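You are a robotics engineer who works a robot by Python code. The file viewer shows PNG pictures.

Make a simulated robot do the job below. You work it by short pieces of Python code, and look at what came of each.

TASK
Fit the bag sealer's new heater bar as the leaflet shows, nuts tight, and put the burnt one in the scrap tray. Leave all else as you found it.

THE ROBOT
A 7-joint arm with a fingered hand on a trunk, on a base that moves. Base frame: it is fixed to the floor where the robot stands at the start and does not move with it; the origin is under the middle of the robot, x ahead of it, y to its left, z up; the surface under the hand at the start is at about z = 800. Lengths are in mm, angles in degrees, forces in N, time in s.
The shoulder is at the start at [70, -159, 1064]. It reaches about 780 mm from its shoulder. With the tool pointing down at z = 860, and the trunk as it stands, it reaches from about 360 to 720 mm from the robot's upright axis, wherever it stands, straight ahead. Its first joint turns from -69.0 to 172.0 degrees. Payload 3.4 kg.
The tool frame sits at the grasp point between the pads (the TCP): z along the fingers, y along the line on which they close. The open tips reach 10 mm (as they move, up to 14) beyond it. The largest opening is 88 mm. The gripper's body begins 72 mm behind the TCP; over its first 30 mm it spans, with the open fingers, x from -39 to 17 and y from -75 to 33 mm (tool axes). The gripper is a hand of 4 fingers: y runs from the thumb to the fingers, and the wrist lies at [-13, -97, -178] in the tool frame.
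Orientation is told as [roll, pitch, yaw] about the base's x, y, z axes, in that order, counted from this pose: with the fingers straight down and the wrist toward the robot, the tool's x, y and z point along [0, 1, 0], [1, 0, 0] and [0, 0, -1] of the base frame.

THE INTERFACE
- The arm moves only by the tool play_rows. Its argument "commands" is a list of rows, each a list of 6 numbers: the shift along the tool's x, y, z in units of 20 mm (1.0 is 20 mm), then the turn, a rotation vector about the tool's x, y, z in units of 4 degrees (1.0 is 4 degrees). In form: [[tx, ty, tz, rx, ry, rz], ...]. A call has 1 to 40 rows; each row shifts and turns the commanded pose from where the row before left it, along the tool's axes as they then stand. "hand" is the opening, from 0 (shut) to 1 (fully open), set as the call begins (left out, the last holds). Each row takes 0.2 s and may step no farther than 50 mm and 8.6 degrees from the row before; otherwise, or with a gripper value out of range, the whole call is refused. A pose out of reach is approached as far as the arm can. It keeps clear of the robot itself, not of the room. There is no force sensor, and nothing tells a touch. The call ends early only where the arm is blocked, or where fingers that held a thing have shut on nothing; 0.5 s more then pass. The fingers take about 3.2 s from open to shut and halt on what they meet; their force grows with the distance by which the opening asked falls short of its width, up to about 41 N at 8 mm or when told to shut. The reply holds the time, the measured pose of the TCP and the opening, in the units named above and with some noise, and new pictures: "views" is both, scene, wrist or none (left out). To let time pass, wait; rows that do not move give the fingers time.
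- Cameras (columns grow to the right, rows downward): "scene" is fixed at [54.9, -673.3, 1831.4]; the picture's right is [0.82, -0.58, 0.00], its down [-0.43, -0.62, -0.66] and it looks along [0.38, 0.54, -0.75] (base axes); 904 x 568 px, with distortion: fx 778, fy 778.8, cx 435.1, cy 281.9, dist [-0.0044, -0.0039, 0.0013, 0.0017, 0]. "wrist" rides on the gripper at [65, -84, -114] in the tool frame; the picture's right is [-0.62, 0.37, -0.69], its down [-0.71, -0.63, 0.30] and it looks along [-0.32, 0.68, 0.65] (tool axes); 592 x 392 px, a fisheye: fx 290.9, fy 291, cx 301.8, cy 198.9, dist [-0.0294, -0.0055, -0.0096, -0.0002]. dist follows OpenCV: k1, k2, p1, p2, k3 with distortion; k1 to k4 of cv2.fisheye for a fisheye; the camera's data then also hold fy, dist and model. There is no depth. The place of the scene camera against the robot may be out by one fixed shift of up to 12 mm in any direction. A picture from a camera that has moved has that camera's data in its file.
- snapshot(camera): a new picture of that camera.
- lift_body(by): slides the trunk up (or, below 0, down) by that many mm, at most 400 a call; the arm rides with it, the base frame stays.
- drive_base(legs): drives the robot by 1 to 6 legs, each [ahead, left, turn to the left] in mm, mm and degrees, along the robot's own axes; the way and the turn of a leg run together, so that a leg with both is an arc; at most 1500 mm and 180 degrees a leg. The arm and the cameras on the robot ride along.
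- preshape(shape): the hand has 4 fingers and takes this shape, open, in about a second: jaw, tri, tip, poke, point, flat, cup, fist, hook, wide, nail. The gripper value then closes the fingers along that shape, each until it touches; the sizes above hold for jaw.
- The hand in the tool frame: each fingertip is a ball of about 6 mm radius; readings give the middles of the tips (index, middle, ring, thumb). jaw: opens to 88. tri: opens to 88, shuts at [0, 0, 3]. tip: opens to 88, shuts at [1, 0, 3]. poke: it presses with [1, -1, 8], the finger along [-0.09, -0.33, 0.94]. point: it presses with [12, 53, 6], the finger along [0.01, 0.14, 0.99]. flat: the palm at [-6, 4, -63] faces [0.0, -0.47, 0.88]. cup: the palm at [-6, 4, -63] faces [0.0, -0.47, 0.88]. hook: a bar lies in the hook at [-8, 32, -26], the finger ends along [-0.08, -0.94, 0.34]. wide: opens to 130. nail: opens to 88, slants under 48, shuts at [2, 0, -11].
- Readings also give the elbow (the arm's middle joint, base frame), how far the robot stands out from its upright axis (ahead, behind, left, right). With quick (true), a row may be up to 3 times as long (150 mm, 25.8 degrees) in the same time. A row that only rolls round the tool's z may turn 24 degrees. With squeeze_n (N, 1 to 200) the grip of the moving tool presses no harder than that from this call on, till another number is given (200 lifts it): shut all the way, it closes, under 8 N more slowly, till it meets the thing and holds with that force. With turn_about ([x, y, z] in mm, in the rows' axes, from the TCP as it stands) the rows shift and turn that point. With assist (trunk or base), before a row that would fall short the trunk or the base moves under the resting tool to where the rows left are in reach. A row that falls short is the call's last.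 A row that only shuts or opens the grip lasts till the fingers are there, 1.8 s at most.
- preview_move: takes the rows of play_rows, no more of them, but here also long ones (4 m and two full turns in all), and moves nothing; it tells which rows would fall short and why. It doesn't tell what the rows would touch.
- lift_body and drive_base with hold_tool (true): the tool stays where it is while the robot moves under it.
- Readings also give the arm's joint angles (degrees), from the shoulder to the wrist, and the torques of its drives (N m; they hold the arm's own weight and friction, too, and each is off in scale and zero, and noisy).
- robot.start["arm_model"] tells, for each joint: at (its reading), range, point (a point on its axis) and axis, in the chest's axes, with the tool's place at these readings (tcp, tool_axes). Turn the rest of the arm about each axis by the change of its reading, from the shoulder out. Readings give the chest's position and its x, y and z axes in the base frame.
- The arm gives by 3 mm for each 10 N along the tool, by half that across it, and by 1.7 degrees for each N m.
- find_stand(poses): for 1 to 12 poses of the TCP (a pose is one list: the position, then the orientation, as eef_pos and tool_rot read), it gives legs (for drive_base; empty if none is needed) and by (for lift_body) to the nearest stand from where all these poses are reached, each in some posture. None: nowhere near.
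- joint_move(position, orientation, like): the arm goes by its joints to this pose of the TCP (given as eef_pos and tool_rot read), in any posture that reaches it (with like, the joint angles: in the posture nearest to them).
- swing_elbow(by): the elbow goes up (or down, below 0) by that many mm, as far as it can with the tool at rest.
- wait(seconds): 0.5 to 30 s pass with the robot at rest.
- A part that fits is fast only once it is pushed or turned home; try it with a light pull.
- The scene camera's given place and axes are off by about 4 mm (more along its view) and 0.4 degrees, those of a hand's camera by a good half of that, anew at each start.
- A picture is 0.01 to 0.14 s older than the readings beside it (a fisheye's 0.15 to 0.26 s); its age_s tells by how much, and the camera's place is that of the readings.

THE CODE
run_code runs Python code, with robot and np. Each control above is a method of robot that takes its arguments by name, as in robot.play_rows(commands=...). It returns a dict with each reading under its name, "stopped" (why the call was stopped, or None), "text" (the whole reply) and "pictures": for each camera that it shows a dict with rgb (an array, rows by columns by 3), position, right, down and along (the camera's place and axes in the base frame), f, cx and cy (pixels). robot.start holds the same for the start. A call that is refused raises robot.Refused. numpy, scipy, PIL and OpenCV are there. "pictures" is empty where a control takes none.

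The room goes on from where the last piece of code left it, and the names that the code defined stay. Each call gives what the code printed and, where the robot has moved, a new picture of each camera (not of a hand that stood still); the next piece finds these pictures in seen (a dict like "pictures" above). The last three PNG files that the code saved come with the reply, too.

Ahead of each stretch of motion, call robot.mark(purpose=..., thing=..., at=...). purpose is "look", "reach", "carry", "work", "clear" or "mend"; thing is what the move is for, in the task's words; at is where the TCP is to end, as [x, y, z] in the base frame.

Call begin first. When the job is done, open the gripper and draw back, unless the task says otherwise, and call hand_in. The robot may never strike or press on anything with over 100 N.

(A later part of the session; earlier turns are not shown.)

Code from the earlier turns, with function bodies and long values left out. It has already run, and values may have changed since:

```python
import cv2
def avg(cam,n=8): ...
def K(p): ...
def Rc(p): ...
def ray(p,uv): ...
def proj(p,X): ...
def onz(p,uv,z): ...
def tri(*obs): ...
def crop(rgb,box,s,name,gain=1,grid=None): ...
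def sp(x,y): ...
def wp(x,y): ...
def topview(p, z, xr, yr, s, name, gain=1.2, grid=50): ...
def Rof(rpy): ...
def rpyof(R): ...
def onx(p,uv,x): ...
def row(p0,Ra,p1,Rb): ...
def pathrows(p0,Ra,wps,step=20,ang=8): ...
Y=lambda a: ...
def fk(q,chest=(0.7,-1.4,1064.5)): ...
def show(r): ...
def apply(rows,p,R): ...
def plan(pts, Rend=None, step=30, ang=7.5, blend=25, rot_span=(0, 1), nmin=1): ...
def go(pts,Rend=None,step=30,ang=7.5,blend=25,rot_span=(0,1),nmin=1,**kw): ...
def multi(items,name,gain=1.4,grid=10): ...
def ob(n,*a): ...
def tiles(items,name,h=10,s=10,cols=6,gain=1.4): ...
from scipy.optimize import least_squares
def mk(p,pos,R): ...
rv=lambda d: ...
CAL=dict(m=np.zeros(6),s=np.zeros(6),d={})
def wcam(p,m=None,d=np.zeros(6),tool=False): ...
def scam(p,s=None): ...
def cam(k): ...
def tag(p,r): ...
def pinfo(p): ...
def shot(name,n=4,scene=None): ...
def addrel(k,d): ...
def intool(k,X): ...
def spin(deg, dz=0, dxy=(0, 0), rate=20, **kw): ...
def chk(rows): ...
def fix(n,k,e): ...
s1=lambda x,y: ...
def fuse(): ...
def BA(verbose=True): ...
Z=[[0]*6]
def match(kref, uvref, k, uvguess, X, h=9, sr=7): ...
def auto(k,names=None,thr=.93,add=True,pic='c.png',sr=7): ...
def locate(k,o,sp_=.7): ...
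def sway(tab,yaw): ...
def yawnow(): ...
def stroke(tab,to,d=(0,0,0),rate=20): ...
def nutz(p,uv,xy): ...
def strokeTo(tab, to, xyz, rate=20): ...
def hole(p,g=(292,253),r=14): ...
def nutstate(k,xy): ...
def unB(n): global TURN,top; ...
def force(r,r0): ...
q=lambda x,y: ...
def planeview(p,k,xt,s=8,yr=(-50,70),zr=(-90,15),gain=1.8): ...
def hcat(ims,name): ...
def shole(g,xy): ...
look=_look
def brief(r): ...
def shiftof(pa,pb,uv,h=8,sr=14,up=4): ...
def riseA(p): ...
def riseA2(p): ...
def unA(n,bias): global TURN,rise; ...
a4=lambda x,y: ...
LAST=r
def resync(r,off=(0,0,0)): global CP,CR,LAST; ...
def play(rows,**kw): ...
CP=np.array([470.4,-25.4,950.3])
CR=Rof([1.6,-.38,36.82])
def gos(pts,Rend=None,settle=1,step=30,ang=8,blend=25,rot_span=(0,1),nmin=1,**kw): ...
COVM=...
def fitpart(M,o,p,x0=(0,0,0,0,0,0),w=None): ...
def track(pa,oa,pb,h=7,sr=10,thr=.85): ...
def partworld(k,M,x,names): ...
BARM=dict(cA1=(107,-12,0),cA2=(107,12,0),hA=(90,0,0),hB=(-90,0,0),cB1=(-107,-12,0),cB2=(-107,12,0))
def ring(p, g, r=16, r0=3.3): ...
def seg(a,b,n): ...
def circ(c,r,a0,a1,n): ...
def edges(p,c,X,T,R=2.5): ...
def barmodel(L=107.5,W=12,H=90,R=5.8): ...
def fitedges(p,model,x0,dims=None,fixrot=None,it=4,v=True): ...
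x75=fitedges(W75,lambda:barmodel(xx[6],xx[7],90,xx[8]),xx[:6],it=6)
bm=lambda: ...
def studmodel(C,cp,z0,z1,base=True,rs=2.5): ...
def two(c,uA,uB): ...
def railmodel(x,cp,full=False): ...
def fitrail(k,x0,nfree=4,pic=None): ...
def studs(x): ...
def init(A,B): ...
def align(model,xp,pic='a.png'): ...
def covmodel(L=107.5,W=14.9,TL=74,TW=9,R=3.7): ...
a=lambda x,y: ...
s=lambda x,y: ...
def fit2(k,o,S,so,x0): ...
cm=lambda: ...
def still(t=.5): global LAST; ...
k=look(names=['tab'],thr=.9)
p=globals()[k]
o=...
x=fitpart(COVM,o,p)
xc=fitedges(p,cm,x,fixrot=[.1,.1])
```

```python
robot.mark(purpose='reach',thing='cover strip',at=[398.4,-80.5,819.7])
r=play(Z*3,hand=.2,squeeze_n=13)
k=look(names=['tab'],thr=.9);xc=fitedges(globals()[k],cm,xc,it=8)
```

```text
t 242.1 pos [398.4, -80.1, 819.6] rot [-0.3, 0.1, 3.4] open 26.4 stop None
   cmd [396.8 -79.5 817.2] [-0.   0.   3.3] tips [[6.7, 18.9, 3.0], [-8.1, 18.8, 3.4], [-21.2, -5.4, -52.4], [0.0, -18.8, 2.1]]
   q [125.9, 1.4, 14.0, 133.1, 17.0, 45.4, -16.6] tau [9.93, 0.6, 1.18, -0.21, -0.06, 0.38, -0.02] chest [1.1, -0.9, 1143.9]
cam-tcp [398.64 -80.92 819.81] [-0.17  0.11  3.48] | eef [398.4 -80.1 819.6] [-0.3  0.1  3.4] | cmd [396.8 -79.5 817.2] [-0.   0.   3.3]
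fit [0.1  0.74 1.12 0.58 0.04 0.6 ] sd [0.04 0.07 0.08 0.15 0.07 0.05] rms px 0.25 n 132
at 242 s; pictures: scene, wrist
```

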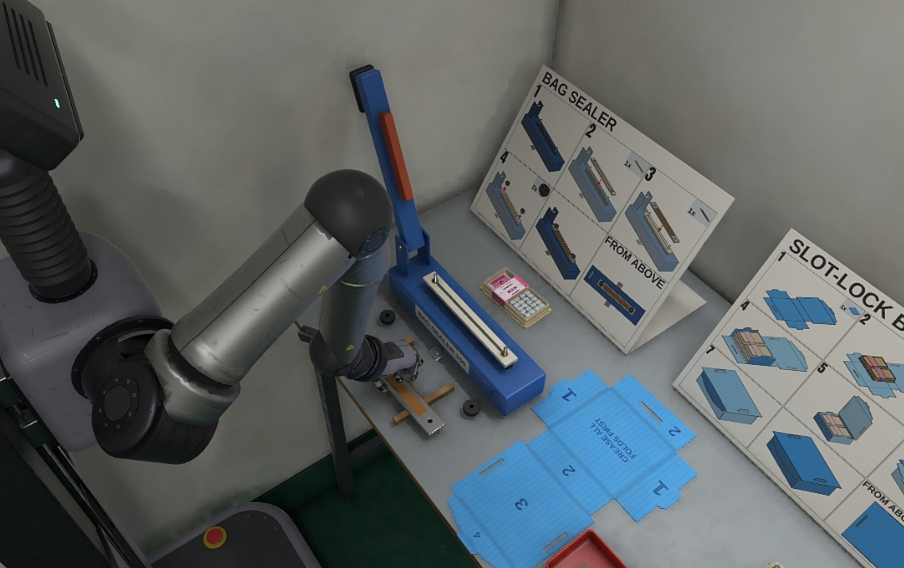

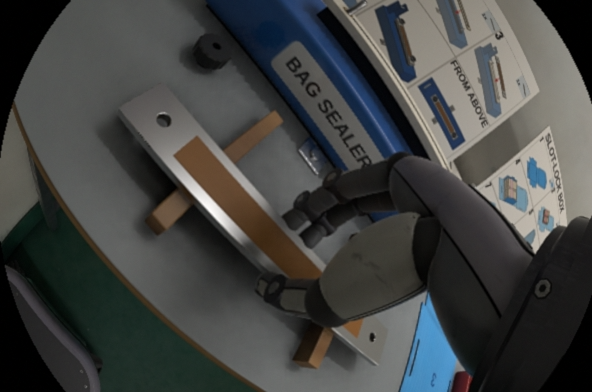

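```python
robot.mark(purpose='carry',thing='cover strip',at=[542,-79.7,882.5])
r=go([CP+[0,0,16]],step=6)
k=look(names=['tab'],thr=.9);xc=fitedges(globals()[k],cm,xc,it=8)
assert r['opening']>22 and abs(xc[3])<6 and abs(xc[4])<4
Rt=Y(-.25)@rv([0,-xc[4],-xc[5]])
r=gos([[415,-79.5,922],[539,-79.5,922],[539,-79.5,900.5]],Rt,step=22,blend=35,rot_span=(0,.7),settle=0);still()
k=look(names=['tab','tab2'],thr=.9);p=globals()[k];xc=fitedges(p,cm,xc,it=8);print(partworld(k,COVM,xc,['hA','hB']))
multi([(p,(100,75,215,190),6),(p,(320,305,395,370),7)],'a.png',1.3)
```

```text
t 243.5 pos [398.6, -80.3, 836.3] rot [-0.2, 0.1, 3.4] open 26.4 stop None
   cmd [396.8 -79.5 833.2] [-0.   0.   3.3] tips [[6.7, 18.9, 3.0], [-8.1, 18.8, 3.4], [-21.2, -3.9, -54.8], [0.0, -18.8, 2.1]]
   q [129.6, 1.3, 14.4, 134.7, 18.4, 43.3, -17.1] tau [10.38, 1.17, 0.84, -0.91, -0.19, 0.36, -0.03] chest [1.1, -0.9, 1143.9]
cam-tcp [398.61 -80.14 835.64] [-0.1   0.09  3.48] | eef [398.6 -80.3 836.3] [-0.2  0.1  3.4] | cmd [396.8 -79.5 833.2] [-0.   0.   3.3]
fit [0.05 0.98 1.5  0.56 0.29 1.08] sd [0.04 0.07 0.08 0.15 0.07 0.05] rms px 0.26 n 135
t 246.7 pos [539.9, -79.5, 902.3] rot [-0.2, 0.0, 1.1] open 25.8 stop None
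   cmd [539.  -79.5 900.5] [-0.3  0.   0.8] tips [[6.7, 18.9, 3.0], [-8.1, 18.8, 3.4], [-22.8, -3.8, -54.8], [-1.5, -18.7, 1.8]]
   q [136.1, -7.2, 7.0, 107.5, 31.9, 10.0, -24.3] tau [11.48, 1.99, 0.25, -3.0, -0.08, 0.5, 0.0] chest [1.3, -0.8, 1144.3]
   settled [539.8, -79.5, 902.2] [-0.2, 0.0, 1.1] 26.1 None
W96 true tcp [540.6  -80.06 902.65] [-0.26 -0.11  1.23] true-cmd [ 1.6  -0.56  2.15] d [ 0.12 -0.05  0.13 -0.01 -0.    0.04] n 2 cost 3.2
fit [-0.26  0.67  1.06  0.71  0.44 -0.09] sd [0.04 0.06 0.07 0.15 0.06 0.05] rms px 0.23 n 133
{'hA': array([539.2 ,   9.66, 901.88]), 'hB': array([ 543.34, -170.29,  901.31])}
at 247 s; pictures: scene, wrist, a.png
```

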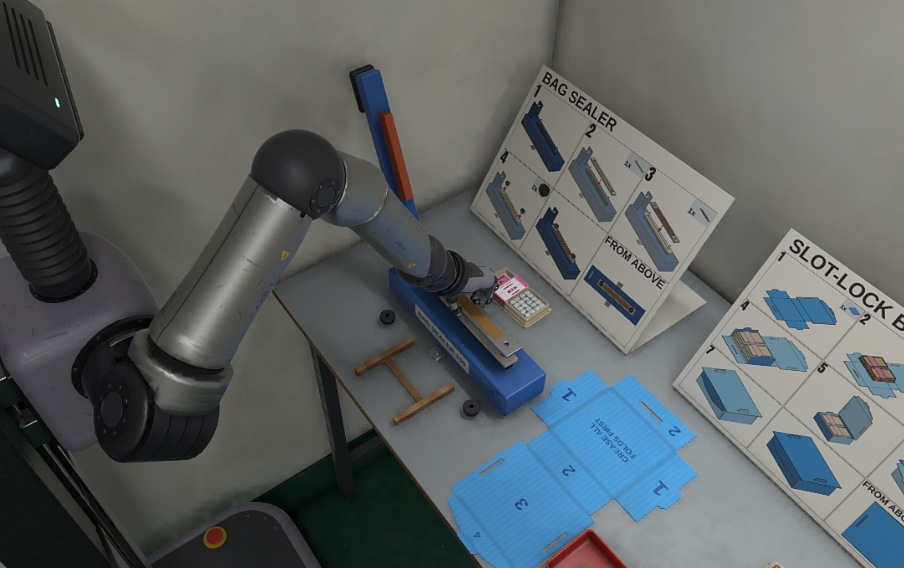

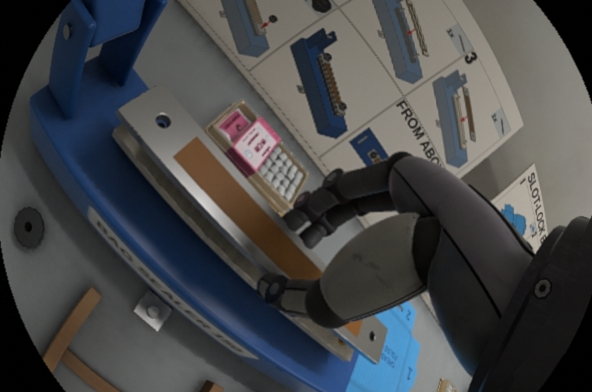

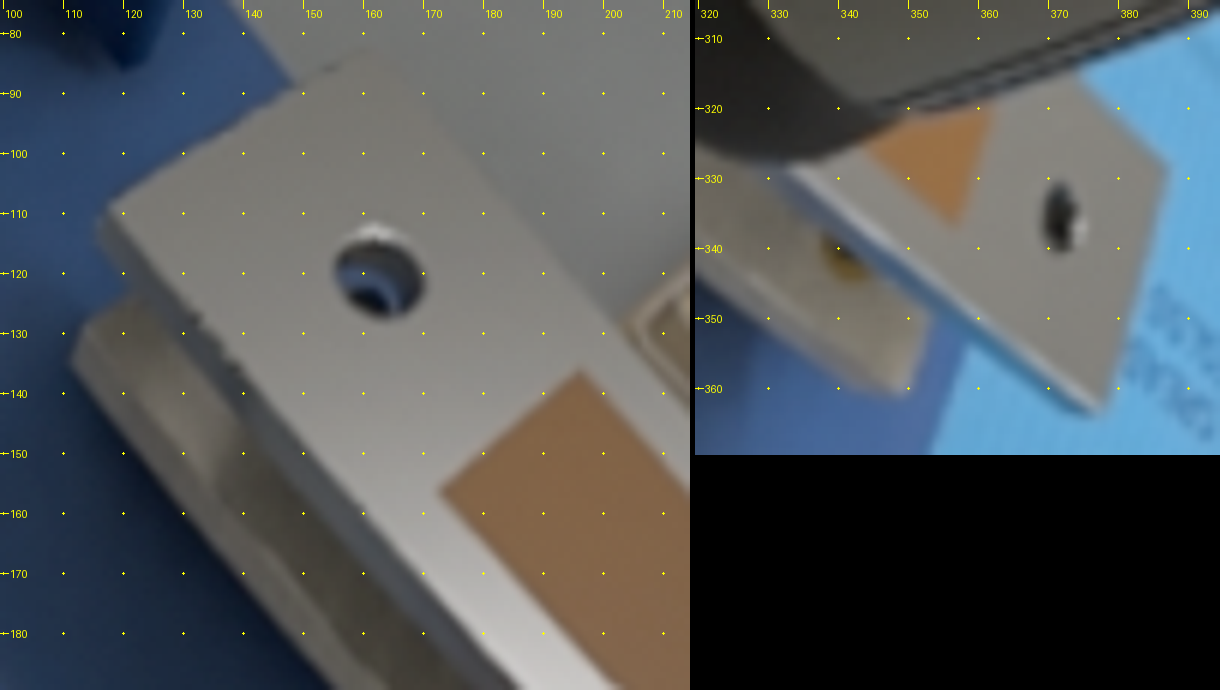

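```python
# local map from earlier pictures of this same view
refs=['W57','W58','W65','W67','W68','W76','W78','W81','W83','W84','W96']
mask=np.zeros((392,592),np.uint8)
cv2.fillPoly(mask,[np.array([(60,20),(100,8),(150,8),(125,80),(75,115),(50,100)]),np.array([(85,205),(100,205),(250,350),(240,362),(165,335),(130,320),(120,265)]),np.array([(215,8),(470,8),(505,120),(455,165),(395,140),(350,155),(300,175),(260,150),(235,110)]),np.array([(15,205),(50,205),(50,252),(15,252)]),np.array([(55,350),(90,280),(110,295),(75,365)])],255)
g=lambda p:cv2.cvtColor(p['rgb'],cv2.COLOR_RGB2GRAY)
F=cv2.goodFeaturesToTrack(cv2.equalizeHist(g(W96)),110,.01,10,mask=mask,blockSize=5).reshape(-1,2)
def depthguess(c,uv):
    if uv[0]>200 and uv[1]<uv[0]*.95-130: 
        d=ray(c,uv);n=np.array([1,0,-.45]);return c['position']+d*((np.array([738,0,804])-c['position'])@n)/(d@n)
    if uv[0]<160 and uv[1]<120: return onz(c,uv,885)
    if uv[0]>80 and uv[1]>200 and onz(c,uv,802)[0]>500: return onx(c,uv,504)
    return onz(c,uv,812)
def trk(kref,uv,X,k,h=7,sr=9,up=3):
    cr,cn=cam(kref),cam(k);gs=proj(cn,X)
    if not(8<gs[0]<584 and 8<gs[1]<384):return None
    gg=np.arange(-h*up,h*up+1)/up;U,V=np.meshgrid(gg+gs[0],gg+gs[1]);d=ray(cn,np.c_[U.ravel(),V.ravel()])
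    m=(proj(cr,cn['position']+d*np.linalg.norm(X-cn['position']))+uv-proj(cr,X)).reshape(U.shape+(2,)).astype(np.float32)
    T=cv2.remap(cr['rgb'],m[...,0],m[...,1],cv2.INTER_CUBIC)
    gg=np.arange(-(h+sr)*up,(h+sr)*up+1)/up;U,V=np.meshgrid(gg+gs[0],gg+gs[1]);I=cv2.remap(cn['rgb'],U.astype(np.float32),V.astype(np.float32),cv2.INTER_CUBIC)
    S=cv2.matchTemplate(I,T,cv2.TM_CCOEFF_NORMED);_,mx,_,(j,i)=cv2.minMaxLoc(S)
    if mx<.92 or not(0<i<S.shape[0]-1 and 0<j<S.shape[1]-1):return None
    dj=(S[i,j-1]-S[i,j+1])/(2*(S[i,j-1]-2*mx+S[i,j+1])-1e-9);di=(S[i-1,j]-S[i+1,j])/(2*(S[i-1,j]-2*mx+S[i+1,j])-1e-9)
    return gs+np.array([j+dj,i+di])/up-sr
LM=[];LO=[]
for uv in F:
    X=depthguess(cam('W96'),uv);o={'W96':uv.astype(float)}
    for kk in refs[:-1]:
        t=trk('W96',uv,X,kk)
        if t is not None:o[kk]=t
    if len(o)>=7:LM.append(X);LO.append(o)
print(len(LM))
tiles([(kk+n,globals()[kk],proj(cam(kk),X)) for n,X in(('A',[542,10.1,894]),('B',[542.2,-169.8,894])) for kk in ('W57','W58','W65','W67','W83','W84')],'c.png',gain=1.1)
```

```text
101
at 247 s; pictures: c.png
```

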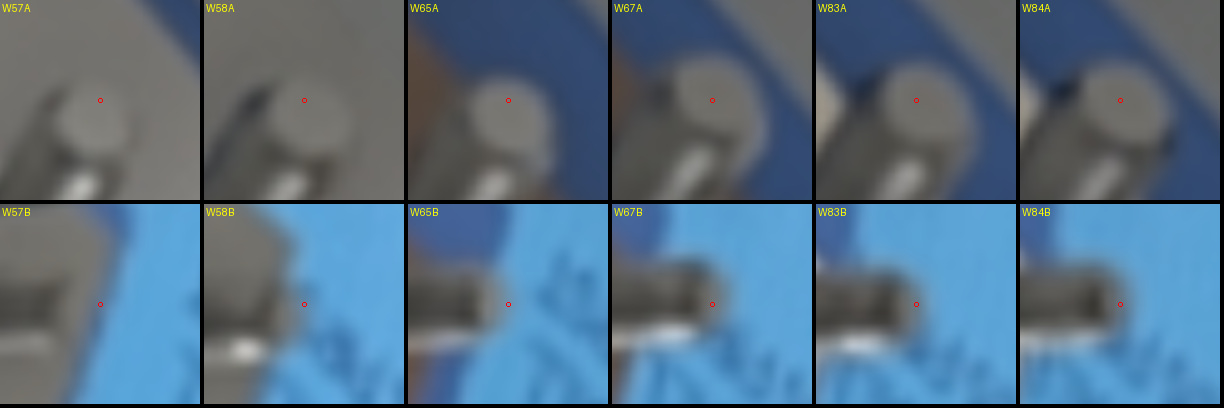

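```python
ks=('W57','W58','W65','W67','W83','W84')
eAo=[(-.8,1.9),(.7,1.6),(.1,1.4),(.5,-.9),(1.0,.2),(.6,0)];eBo=[None,(-1.6,.8),(-1.5,-.4),(-.3,-.9),(-.6,.3),(-.4,-.3)]
for X,es in(([542,10.1,894],eAo),([542.2,-169.8,894],eBo)):
    LM.append(np.array(X,float));LO.append({kk:proj(cam(kk),X)+e for kk,e in zip(ks,es) if e is not None})
from scipy.sparse import lil_matrix
LM=np.array(LM);N=len(LM);idx={kk:[i for i in range(N) if kk in LO[i]] for kk in refs};UV={kk:np.array([LO[i][kk] for i in idx[kk]]) for kk in refs}
def fl(x):
    D=x[:6*len(refs)].reshape(-1,6);X=x[6*len(refs):].reshape(-1,3)
    r=[(D[:,:3]/.7).ravel(),(D[:,3:]/.1).ravel(),((X-LM)/40).ravel(),[(np.linalg.norm(X[-1]-X[-2])-180)/.1,(X[-1,2]-X[-2,2])/.25]]
    for j,kk in enumerate(refs): r.append(((proj(wcam(globals()[kk],d=D[j]),X[idx[kk]])-UV[kk])/.25).ravel())
    return np.concatenate(r)
s=least_squares(fl,np.r_[np.concatenate([CAL['d'].get(kk,np.zeros(6)) for kk in refs]),LM.ravel()],loss='soft_l1',f_scale=1.5,max_nfev=40)
D=s.x[:6*len(refs)].reshape(-1,6);LX=s.x[6*len(refs):].reshape(-1,3)
print('median res px',np.median(np.abs(s.fun[66+3*N+2:]))*.25);print(D)
for kk,d in zip(refs,D):CAL['d'][kk]=d
SA,SB=LX[-2],LX[-1];print(SA,SB)
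for kk,mod,x0 in(('W78',bm,x75),('W81',bm,x75),('W84',bm,[-1.4,.4,-2.8,-.4,-.8,-1.1]),('W58',cm,[-2.2,.8,1.6,0,0,.4]),('W96',cm,xc)):
    h=partworld(kk,BARM,fitedges(globals()[kk],mod,np.array(x0,float),it=6,v=False),['hA','hB']);print(kk,h['hA']-SA,h['hB']-SB)
```

```text
median res px 0.05184492610689517
[[ 0.17  0.23  2.27  0.03 -0.03 -0.03]
 [ 0.15  0.03  0.3   0.01 -0.   -0.02]
 [-0.08 -0.01  0.97 -0.03 -0.    0.06]
 [-0.02  0.07 -0.72  0.05 -0.02 -0.03]
 [-0.2   0.75 -2.3  -0.02 -0.02 -0.  ]
 [-0.52  0.59  0.22  0.09  0.17 -0.1 ]
 [ 0.75 -1.16 -0.56 -0.04  0.04  0.04]
 [-0.9  -0.87  0.69 -0.08 -0.11  0.04]
 [ 0.41  0.06 -0.03 -0.06 -0.02  0.15]
 [-0.32 -0.06 -0.13 -0.02  0.01  0.01]
 [ 0.39  0.06 -0.7   0.05  0.02 -0.09]]
[542.86  10.4  893.12] [ 542.7  -169.59  893.07]
W78 [-0.83  0.03  8.14] [0.31 0.02 8.44]
W81 [-0.5   0.18  2.6 ] [-0.51  0.17  3.08]
W84 [ -1.02   0.67 -16.89] [ -0.79   0.66 -16.99]
W58 [  0.57  -0.33 -12.01] [  0.65  -0.34 -12.19]
W96 [-3.17 -0.62  8.  ] [ 0.7  -0.59  7.32]
at 247 s; pictures: none, as the robot has not moved
```

```python
def loc2(k):
    o={}
    for i in range(N-2):
        kr=min(LO[i],key=lambda kk:np.linalg.norm(cam(kk)['position']-cam(k)['position']))
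        t=trk(kr,LO[i][kr],LX[i],k)
        if t is not None:o[i]=t
    p=globals()[k];X=LX[list(o)];uv=np.array(list(o.values()))
    s=least_squares(lambda d:np.r_[d[:3]/1.,d[3:]/.15,((proj(wcam(p,d=d),X)-uv)/.25).ravel()],np.zeros(6),loss='soft_l1',f_scale=1.5)
    CAL['d'][k]=s.x;print(k,'n',len(o),'tcp',p['tp']+s.x[:3],'d',s.x)
def alignC():
    global xc
    k=look(names=['tab','tab2'],thr=.9);loc2(k);p=globals()[k];xc=fitedges(p,cm,xc,it=8)
    h=partworld(k,BARM,xc,['hA','hB']);print('hole-tip A',h['hA']-SA,'B',h['hB']-SB)
    multi([(p,(125,85,205,165),8),(p,(340,305,405,370),8)],'a.png',1.4);return h['hA']-SA,h['hB']-SB
r=gos([CP+[1.2,.65,-2]],rv([-.15,0,-1.23])@CR,step=3,settle=0);still()
eA,eB=alignC()
```

```text
t 248.0 pos [541.6, -79.2, 899.3] rot [-0.4, -0.3, -0.1] open 26.1 stop None
   cmd [540.2 -78.9 898.5] [-0.4  0.  -0.4] tips [[6.7, 18.9, 3.0], [-8.1, 18.8, 3.4], [-22.8, -3.8, -54.8], [-1.5, -18.7, 1.8]]
   q [135.8, -8.7, 6.7, 107.3, 33.3, 10.5, -23.4] tau [12.19, 1.38, -0.01, -2.92, 0.08, 0.47, 0.02] chest [1.4, -0.8, 1144.3]
   settled [541.5, -79.1, 899.4] [-0.4, -0.3, -0.1] 26.1 None
W97 true tcp [541.75 -79.16 899.58] [-0.43 -0.38 -0.12] true-cmd [ 1.55 -0.31  1.08] d [ 0.07 -0.22  0.22 -0.02  0.    0.05] n 2 cost 4.2
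W97 n 101 tcp [541.78 -78.7  899.87] d [ 0.1   0.24  0.5  -0.   -0.03  0.03]
fit [-0.27  0.67  1.01  0.78  0.47 -0.1 ] sd [0.04 0.06 0.07 0.14 0.06 0.05] rms px 0.27 n 133
hole-tip A [-0.33  0.63  5.85] B [-0.32  0.62  5.7 ]
at 248 s; pictures: scene, wrist, a.png
```

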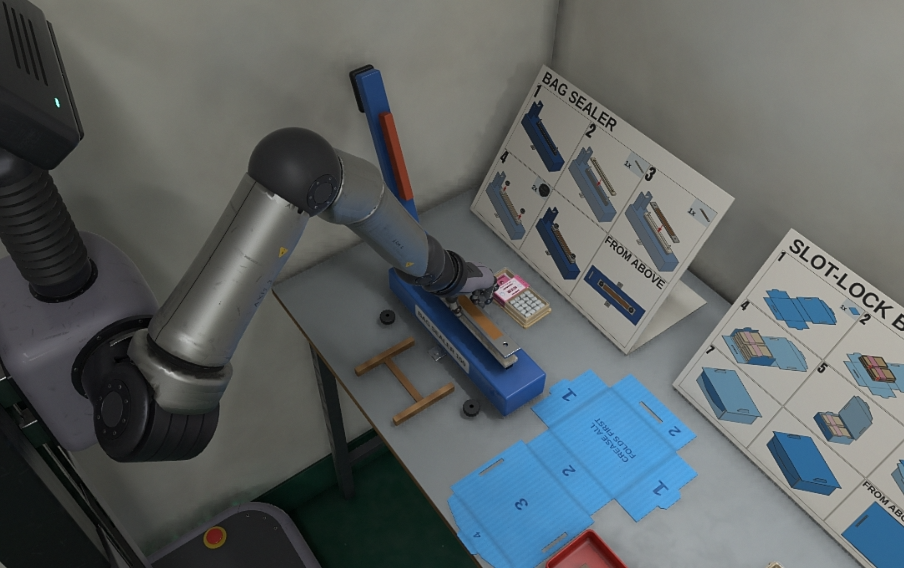

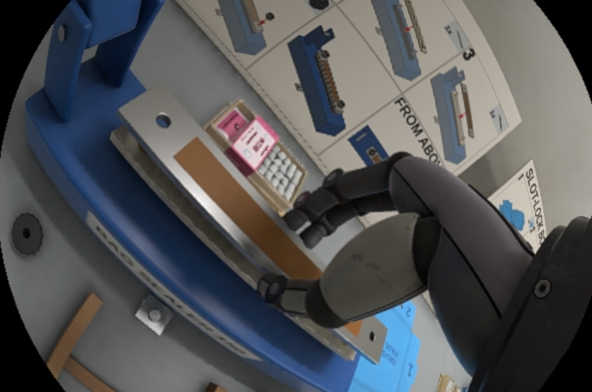

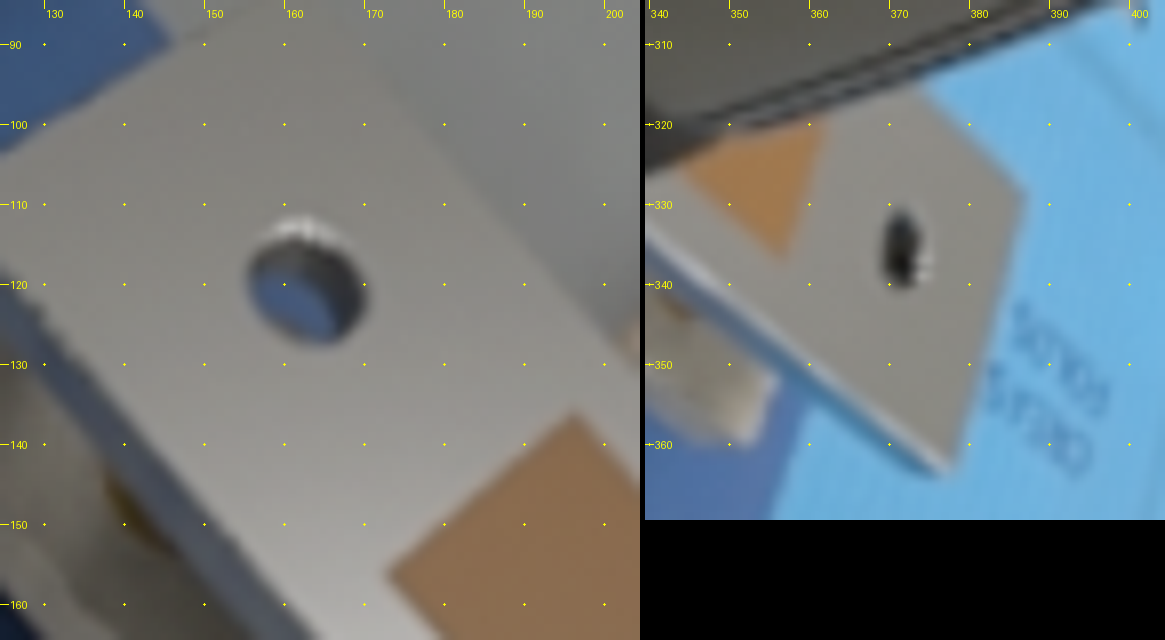

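```python
r0=LAST
r=gos([CP+[.6,-.5,-1],CP+[.6,-.5,-5.5]],step=2.5,blend=1,settle=1)
print(force(r,r0));eA,eB=alignC()
```

```text
t 249.4 pos [543.3, -78.7, 895.5] rot [-0.4, -0.3, -0.1] open 26.2 stop None
   cmd [540.8 -79.4 893. ] [-0.4  0.  -0.4] tips [[6.7, 18.9, 3.0], [-8.1, 18.8, 3.4], [-22.8, -3.8, -54.8], [-1.5, -18.7, 1.8]]
   q [134.8, -8.6, 6.7, 106.7, 33.1, 11.0, -23.4] tau [11.36, 1.92, 0.14, -3.52, -0.07, 0.6, 0.03] chest [1.1, -0.8, 1144.3]
[-3.   -1.02  2.61]
W98 true tcp [543.2  -79.33 895.82] [-0.46 -0.3  -0.  ] true-cmd [2.4  0.02 2.82] d [-0.7  -1.02  0.29 -0.07  0.06  0.1 ] n 2 cost 5.5
W98 n 101 tcp [543.01 -79.03 896.2 ] d [-0.89 -0.73  0.66 -0.08 -0.06 -0.02]
fit [-0.32  0.55  0.93  0.52  0.43 -0.15] sd [0.04 0.06 0.07 0.15 0.06 0.05] rms px 0.3 n 131
hole-tip A [0.65 0.24 2.11] B [0.93 0.23 2.26]
at 249 s; pictures: scene, wrist, a.png
```

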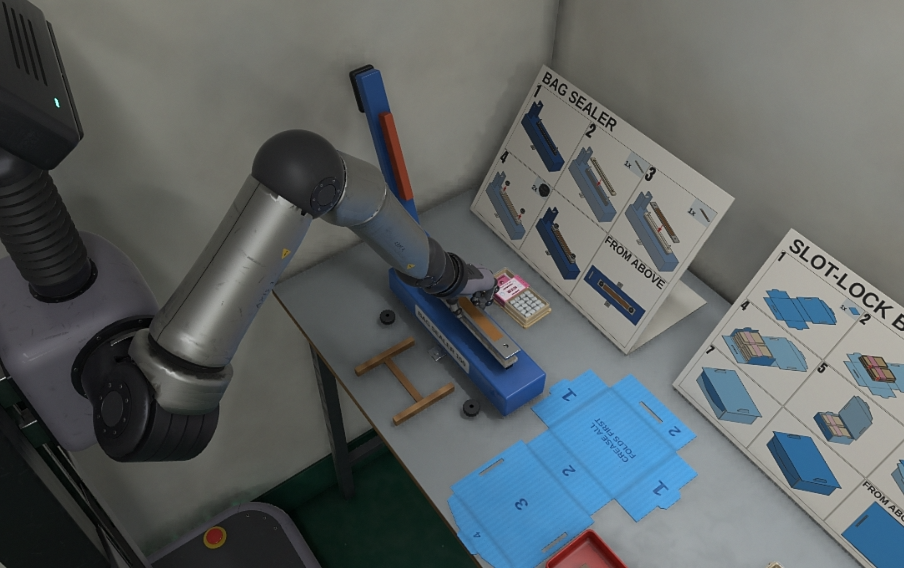

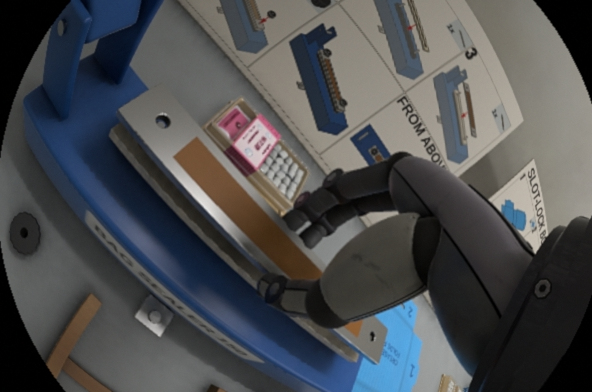

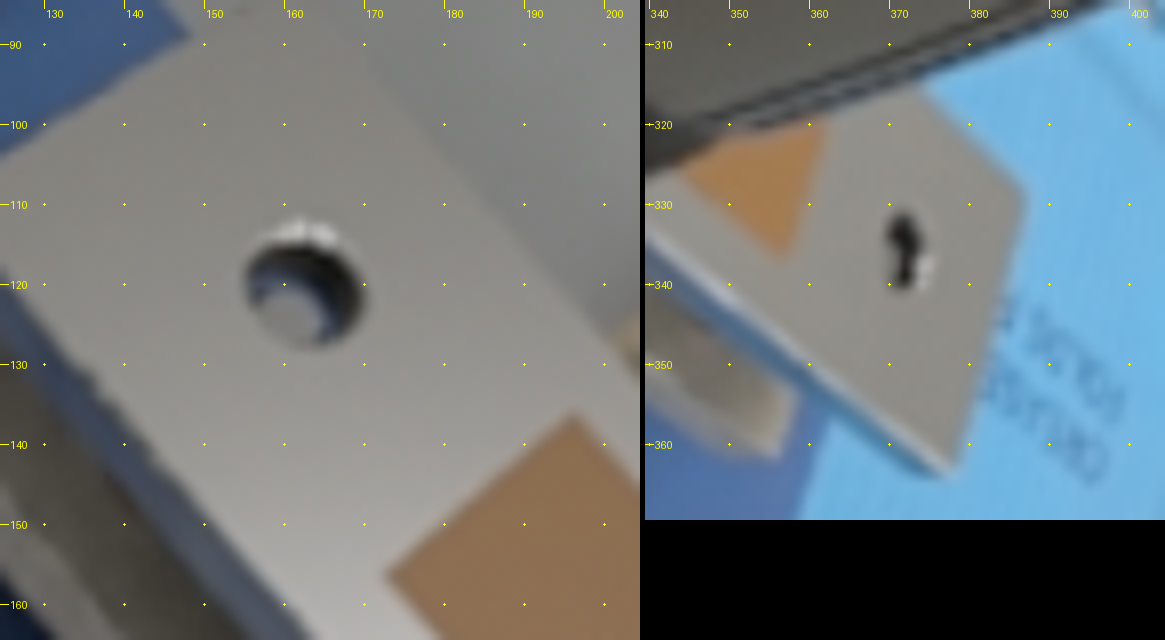

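```python
r=gos([CP+[-.6,-.2,-3],CP+[-.6,-.2,-14.8]],step=3.5,blend=2,settle=1)
print(force(r,r0));eA,eB=alignC()
```

```text
t 250.9 pos [542.8, -79.5, 881.6] rot [-0.4, -0.5, -0.1] open 26.4 stop None
   cmd [540.2 -79.6 878.2] [-0.4  0.  -0.4] tips [[6.7, 18.9, 3.0], [-8.1, 18.8, 3.4], [-22.8, -3.8, -54.8], [-1.5, -18.7, 1.8]]
   q [132.3, -7.5, 7.2, 106.2, 32.0, 13.2, -23.4] tau [10.66, 1.85, 0.0, -2.67, -0.06, 0.35, -0.04] chest [1.0, -0.7, 1144.4]
[-1.46 -0.35  3.28]
W99 true tcp [542.44 -79.87 881.72] [-0.43 -0.47 -0.15] true-cmd [ 2.24 -0.32  3.52] d [-0.48 -0.16  0.17 -0.02  0.04  0.06] n 2 cost 5.0
W99 n 97 tcp [542.5  -79.42 881.58] d [-0.42  0.29  0.03 -0.01  0.04  0.06]
fit [-0.24  0.43  0.56  0.43  0.52 -0.19] sd [0.04 0.06 0.07 0.15 0.06 0.05] rms px 0.29 n 131
hole-tip A [  0.01  -0.06 -11.93] B [  0.3   -0.07 -12.21]
at 251 s; pictures: scene, wrist, a.png
```

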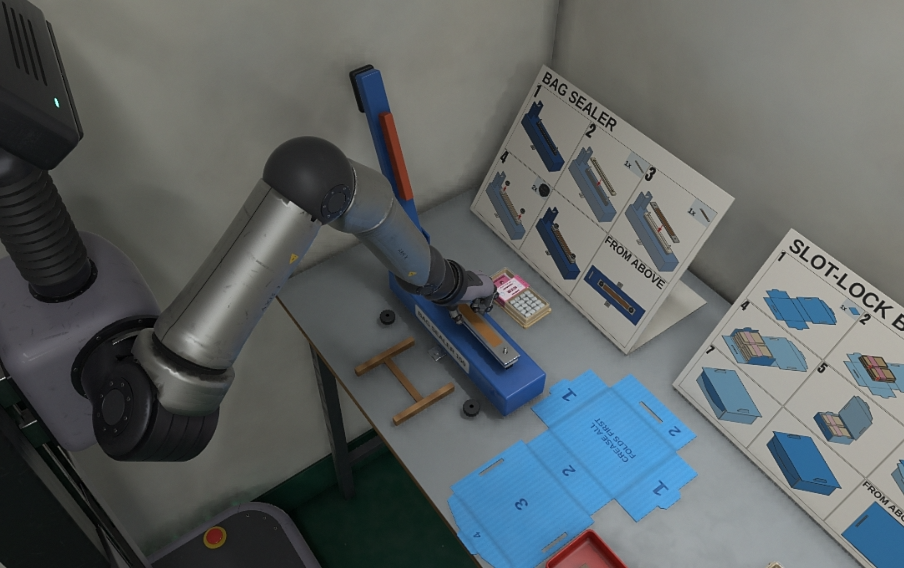

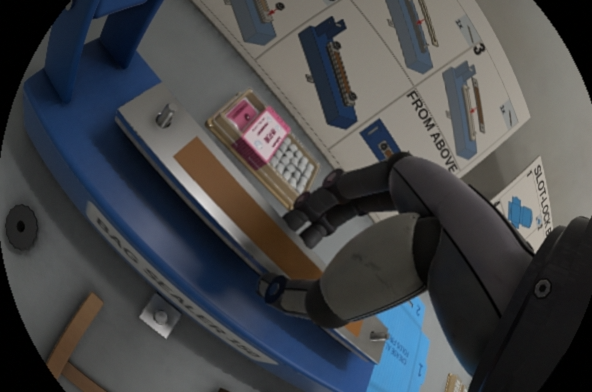

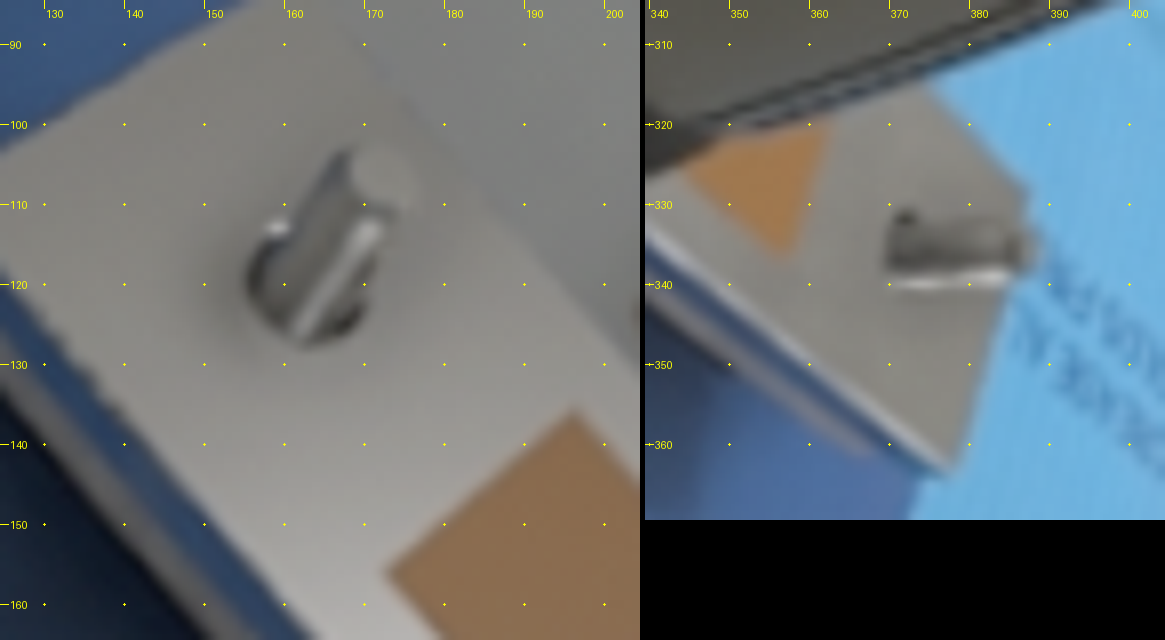

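```python
robot.mark(purpose='clear',thing='cover strip',at=[542,-79.5,912])
r=play(Z*2,hand=42/88)
eA,eB=alignC()
print('nut B by scene',onz(cam('S3'),(471.1,405.7),815.3))
robot.mark(purpose='reach',thing='right thumb nut',at=[471.5,-183,811])
r=gos([[540.2,-79.6,925],[469.5,-183,915],[469.5,-183,830]],Y(90),step=28,blend=28,rot_span=(.1,.75),hand=38/88,settle=0);still()
k=look(names=['card2','tab','tab2'],thr=.9);uv,ar=hole(globals()[k],(262,260),12);print(uv,ar,onz(cam(k),uv,815.3),intool(k,onz(cam(k),uv,815.3)))
crop(globals()[k],(150,130,400,392),4,'a.png',1.7,20)
```

```text
t 252.3 pos [541.5, -79.3, 880.6] rot [-0.5, -0.3, 0.0] open 42.1 stop None
   cmd [540.2 -79.6 878.2] [-0.4  0.  -0.4] tips [[7.0, 26.5, 2.7], [-8.2, 26.2, 2.5], [-21.5, -6.2, -47.2], [-0.6, -28.4, 2.4]]
   q [132.2, -7.5, 7.2, 106.2, 32.0, 13.2, -23.3] tau [11.65, 1.59, 0.13, -2.82, -0.04, 0.37, -0.02] chest [1.3, -0.8, 1144.3]
W100 true tcp [542.03 -79.75 881.09] [-0.48 -0.49 -0.16] true-cmd [ 1.83 -0.2   2.89] d [ 0.37  0.17  0.17  0.   -0.01  0.03] n 2 cost 3.7
W100 n 97 tcp [542.29 -79.44 880.54] d [ 0.63  0.48 -0.39  0.05  0.03  0.06]
fit [-0.2   0.54 -0.44  0.36  0.48 -0.06] sd [0.04 0.06 0.07 0.14 0.06 0.05] rms px 0.31 n 131
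hole-tip A [  0.08  -0.03 -12.07] B [  0.02  -0.04 -12.15]
nut B by scene [ 471.39 -183.87  815.3 ]
t 257.4 pos [470.8, -182.4, 833.1] rot [0.0, 0.1, 90.0] open 38.9 stop None
   cmd [ 469.5 -183.   830. ] [-0.  0. 90.] tips [[6.9, 25.1, 2.9], [-7.1, 25.0, 3.4], [-20.7, -6.1, -46.0], [-0.3, -26.0, 1.6]]
   q [112.1, 46.2, 29.6, 88.5, -16.4, -43.5, -101.7] tau [10.82, -2.51, 4.29, -1.74, 0.39, -0.07, -0.04] chest [0.7, -1.0, 1144.2]
   settled [470.7, -182.3, 833.1] [0.0, 0.1, 90.0] 38.9 None
cam-tcp [ 471.21 -181.98  834.02] [-0.07 -0.05 89.95] | eef [ 470.7 -182.3  833.1] [ 0.   0.1 90. ] | cmd [ 469.5 -183.   830. ] [-0.  0. 90.]
[264.  261.8] 86.1 [ 470.88 -182.97  815.3 ] [ 0.35 -1.   18.72]
at 258 s; pictures: scene, wrist, a.png
```

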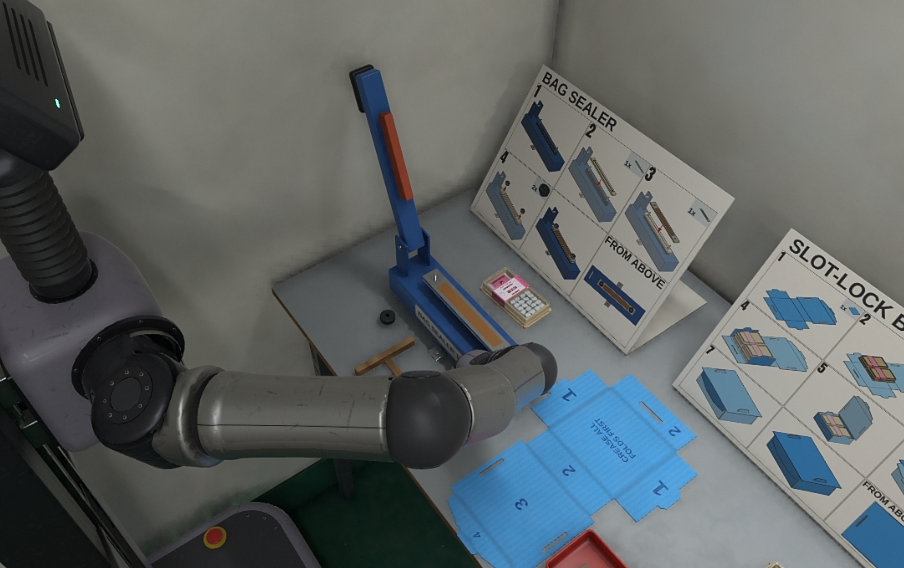

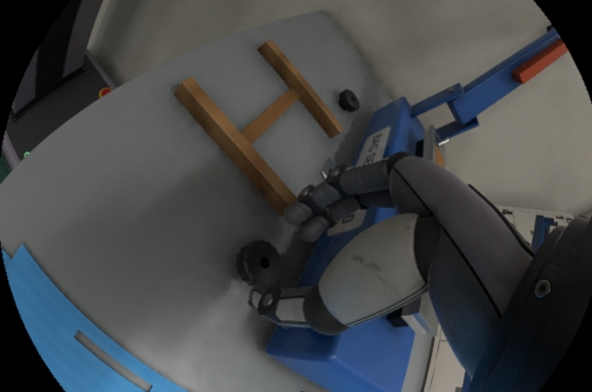

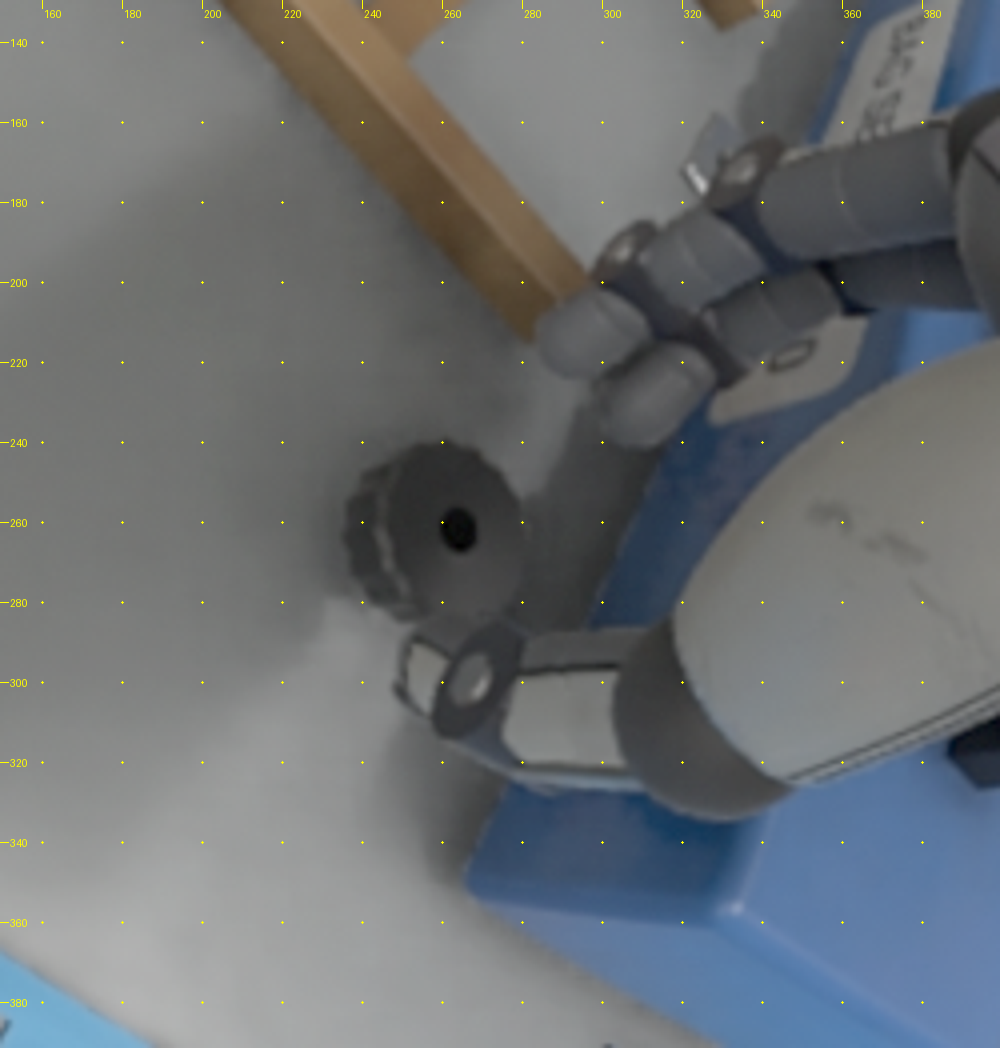

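```python
r=gos([CP+[-.2,-.9,-21.5]],step=8,settle=0);still()
k2=look(names=['card2'],thr=.9);uv2,ar=hole(globals()[k2]);print(uv2,ar,onz(cam(k2),uv2,815.3),intool(k2,onz(cam(k2),uv2,815.3)),tri((cam(k),uv),(cam(k2),uv2)))
multi([(globals()[k2],(240,205,330,305),9)],'a.png',2)
```

```text
t 259.0 pos [471.0, -184.0, 810.9] rot [0.0, 0.1, 89.9] open 38.9 stop None
   cmd [ 469.3 -183.9  808.5] [-0.  0. 90.] tips [[6.9, 25.1, 2.9], [-7.1, 25.0, 3.4], [-20.7, -6.1, -46.0], [-0.3, -26.0, 1.6]]
   q [107.9, 46.0, 30.9, 86.4, -15.8, -42.4, -104.1] tau [10.81, -1.84, 3.94, -1.79, 0.35, 0.0, -0.05] chest [0.6, -1.1, 1144.2]
   settled [471.0, -183.9, 810.9] [0.0, 0.1, 90.0] 38.9 None
cam-tcp [ 471.47 -183.68  811.44] [ 0.02  0.   89.94] | eef [ 471.  -183.9  810.9] [ 0.   0.1 90. ] | cmd [ 469.3 -183.9  808.5] [-0.  0. 90.]
[293.42 254.22] 102.9 [ 471.99 -183.27  815.3 ] [-0.52  0.41 -3.86] (array([ 470.1, -184.8,  817.8]), array([0.5, 0.5]))
at 260 s; pictures: scene, wrist, a.png
```

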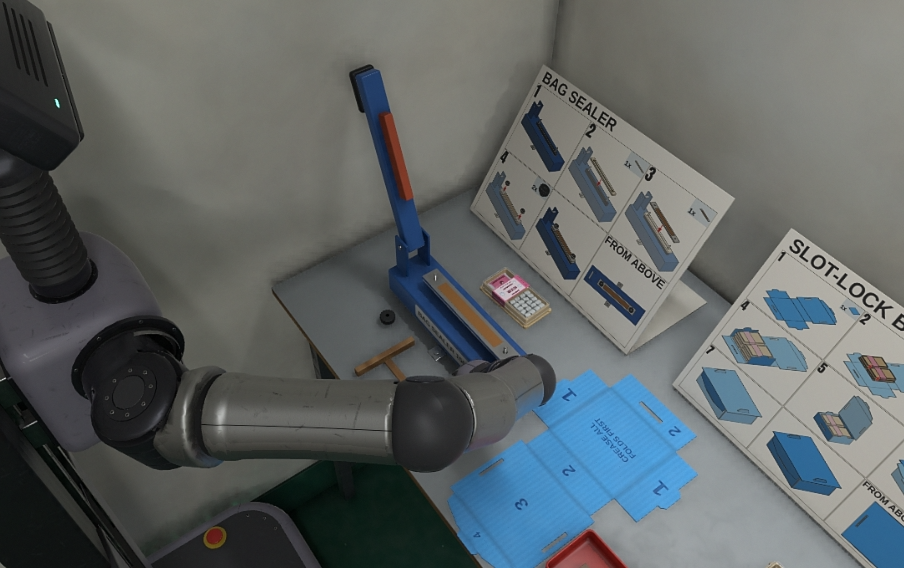

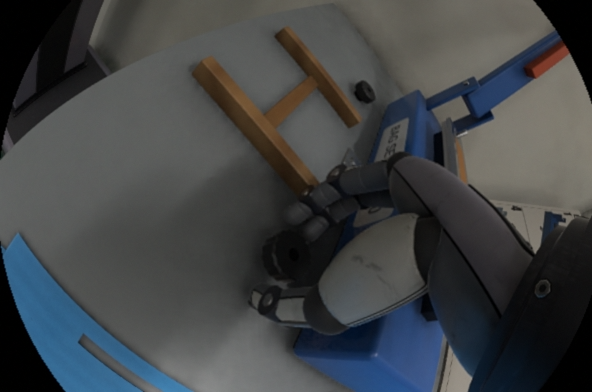

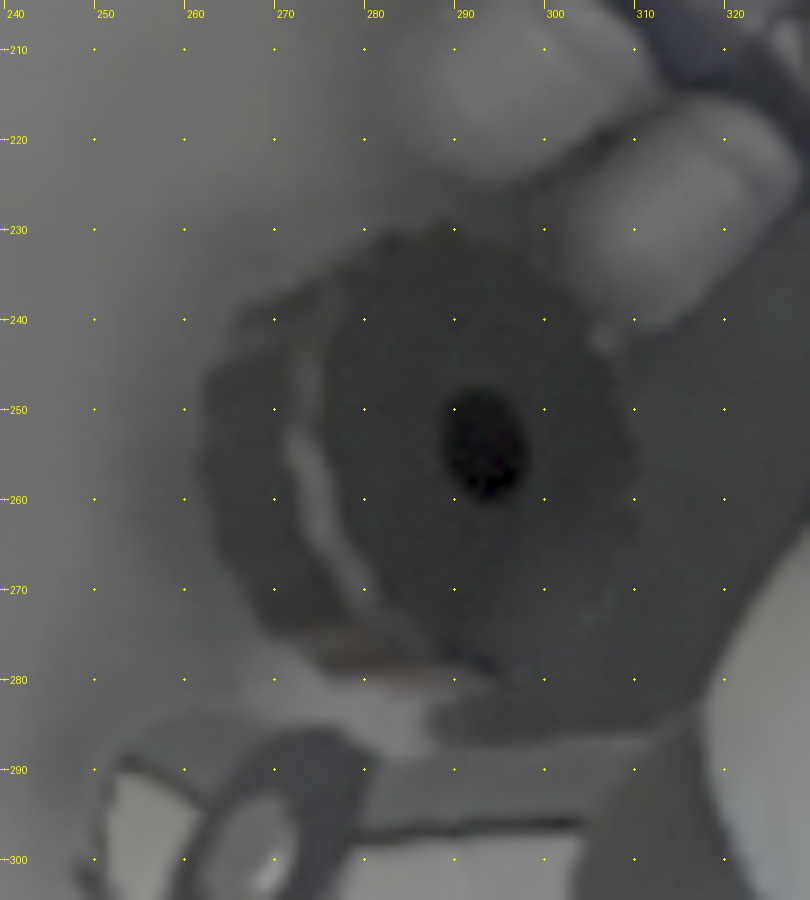

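```python
r=play(plan([CP+[0,0,1.5]])+Z*3,hand=.12,squeeze_n=16)
k=look(names=['card2'],thr=.9);print(hole(globals()[k]))
def tipcentre(t,R=18):
    t=np.array(t)[[0,1,3],:2];s=least_squares(lambda x:np.linalg.norm(t-x[:2],axis=1)-(R-x[2]*np.array([1,1,1.4])),[0,0,1.5]);return s.x
print(tipcentre(r['fingertips']))
multi([(globals()[k],(240,205,330,305),9)],'a.png',2)
```

```text
t 261.0 pos [472.3, -184.9, 812.1] rot [-0.1, 0.1, 90.0] open 20.7 stop None
   cmd [ 469.3 -183.9  810. ] [-0.  0. 90.] tips [[7.0, 15.8, 2.7], [-6.9, 15.3, 2.5], [-21.3, -6.0, -52.1], [0.2, -15.6, 1.5]]
   q [107.9, 45.8, 30.9, 86.2, -15.8, -42.5, -104.1] tau [11.97, -1.1, 3.42, -1.36, 0.23, 0.0, 0.05] chest [0.5, -0.9, 1144.2]
cam-tcp [ 472.54 -184.09  812.75] [-0.14  0.04 90.  ] | eef [ 472.3 -184.9  812.1] [-0.1  0.1 90. ] | cmd [ 469.3 -183.9  810. ] [-0.  0. 90.]
(array([294.26, 252.09]), np.float64(95.8))
[0.59 0.46 1.38]
at 261 s; pictures: scene, wrist, a.png
```

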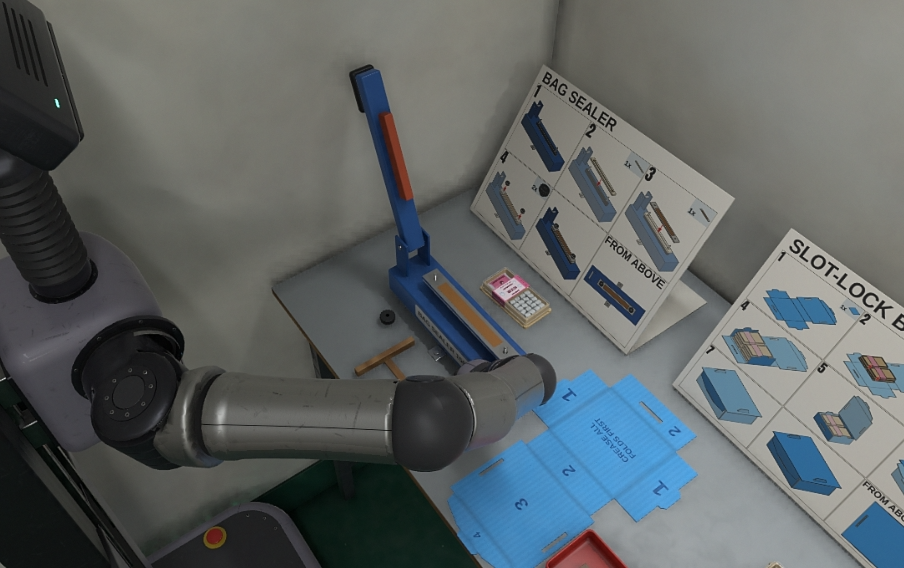

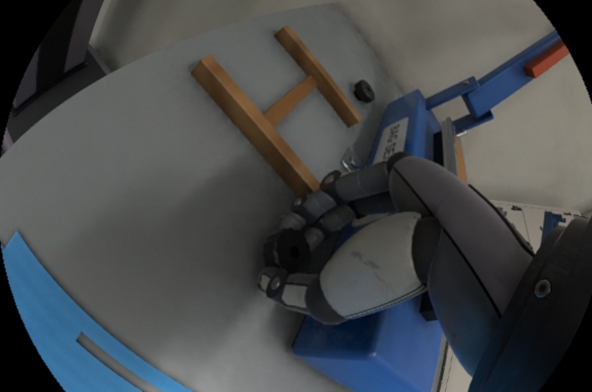

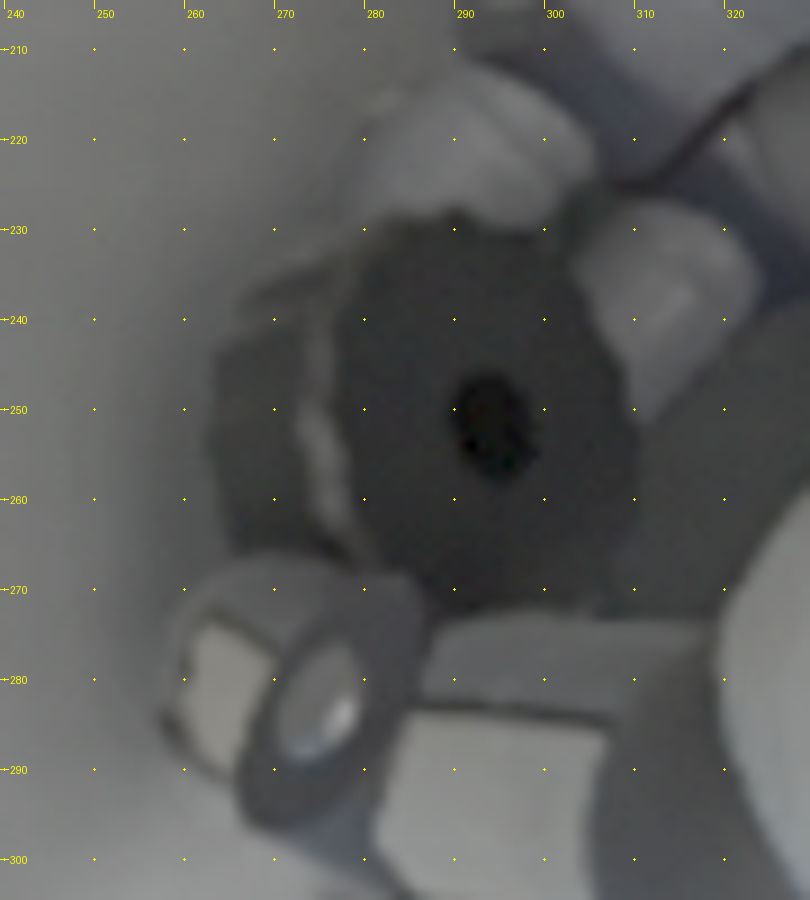

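```python
robot.mark(purpose='carry',thing='right thumb nut',at=[542.5,-169.6,897])
r=gos([[468,-184,930],[541,-168,932],[541,-168,914]],Y(150),step=24,blend=25,rot_span=(.35,.95),settle=0);still()
k=look(names=['card2','card1'],thr=.9);p=globals()[k];print(hole(p),tipcentre(r['fingertips']))
print(proj(cam(k),[SB,SB-[0,0,12]]))
multi([(p,(190,200,330,320),8)],'a.png',1.7)
S11=avg('scene',12);multi([(S11,(480,315,535,375),14)],'b.png',1.6)
```

```text
t 265.5 pos [542.1, -167.4, 915.8] rot [-0.1, -0.2, 150.3] open 20.1 stop None
   cmd [ 541. -168.  914.] [  0.   0. 150.] tips [[8.0, 15.2, 2.9], [-6.9, 15.3, 2.5], [-21.3, -4.0, -55.2], [0.2, -15.6, 1.5]]
   q [97.3, 15.5, 40.7, 31.9, -23.0, -104.1, -144.5] tau [15.55, 0.44, 1.87, -2.64, 0.22, -0.29, 0.05] chest [1.1, -0.6, 1144.2]
   settled [542.0, -167.4, 915.9] [-0.1, -0.2, 150.3] 20.1 None
W104 true tcp [ 543.03 -167.65  916.76] [ -0.1   -0.35 150.3 ] true-cmd [2.03 0.35 2.76] d [ 0.99 -0.08  0.01 -0.01 -0.07  0.05] n 2 cost 1.4
(array([293.83, 252.07]), np.float64(96.6)) [0.45 0.43 1.41]
[[257.11 261.06]
 [245.45 263.9 ]]
at 266 s; pictures: scene, wrist, a.png, b.png
```

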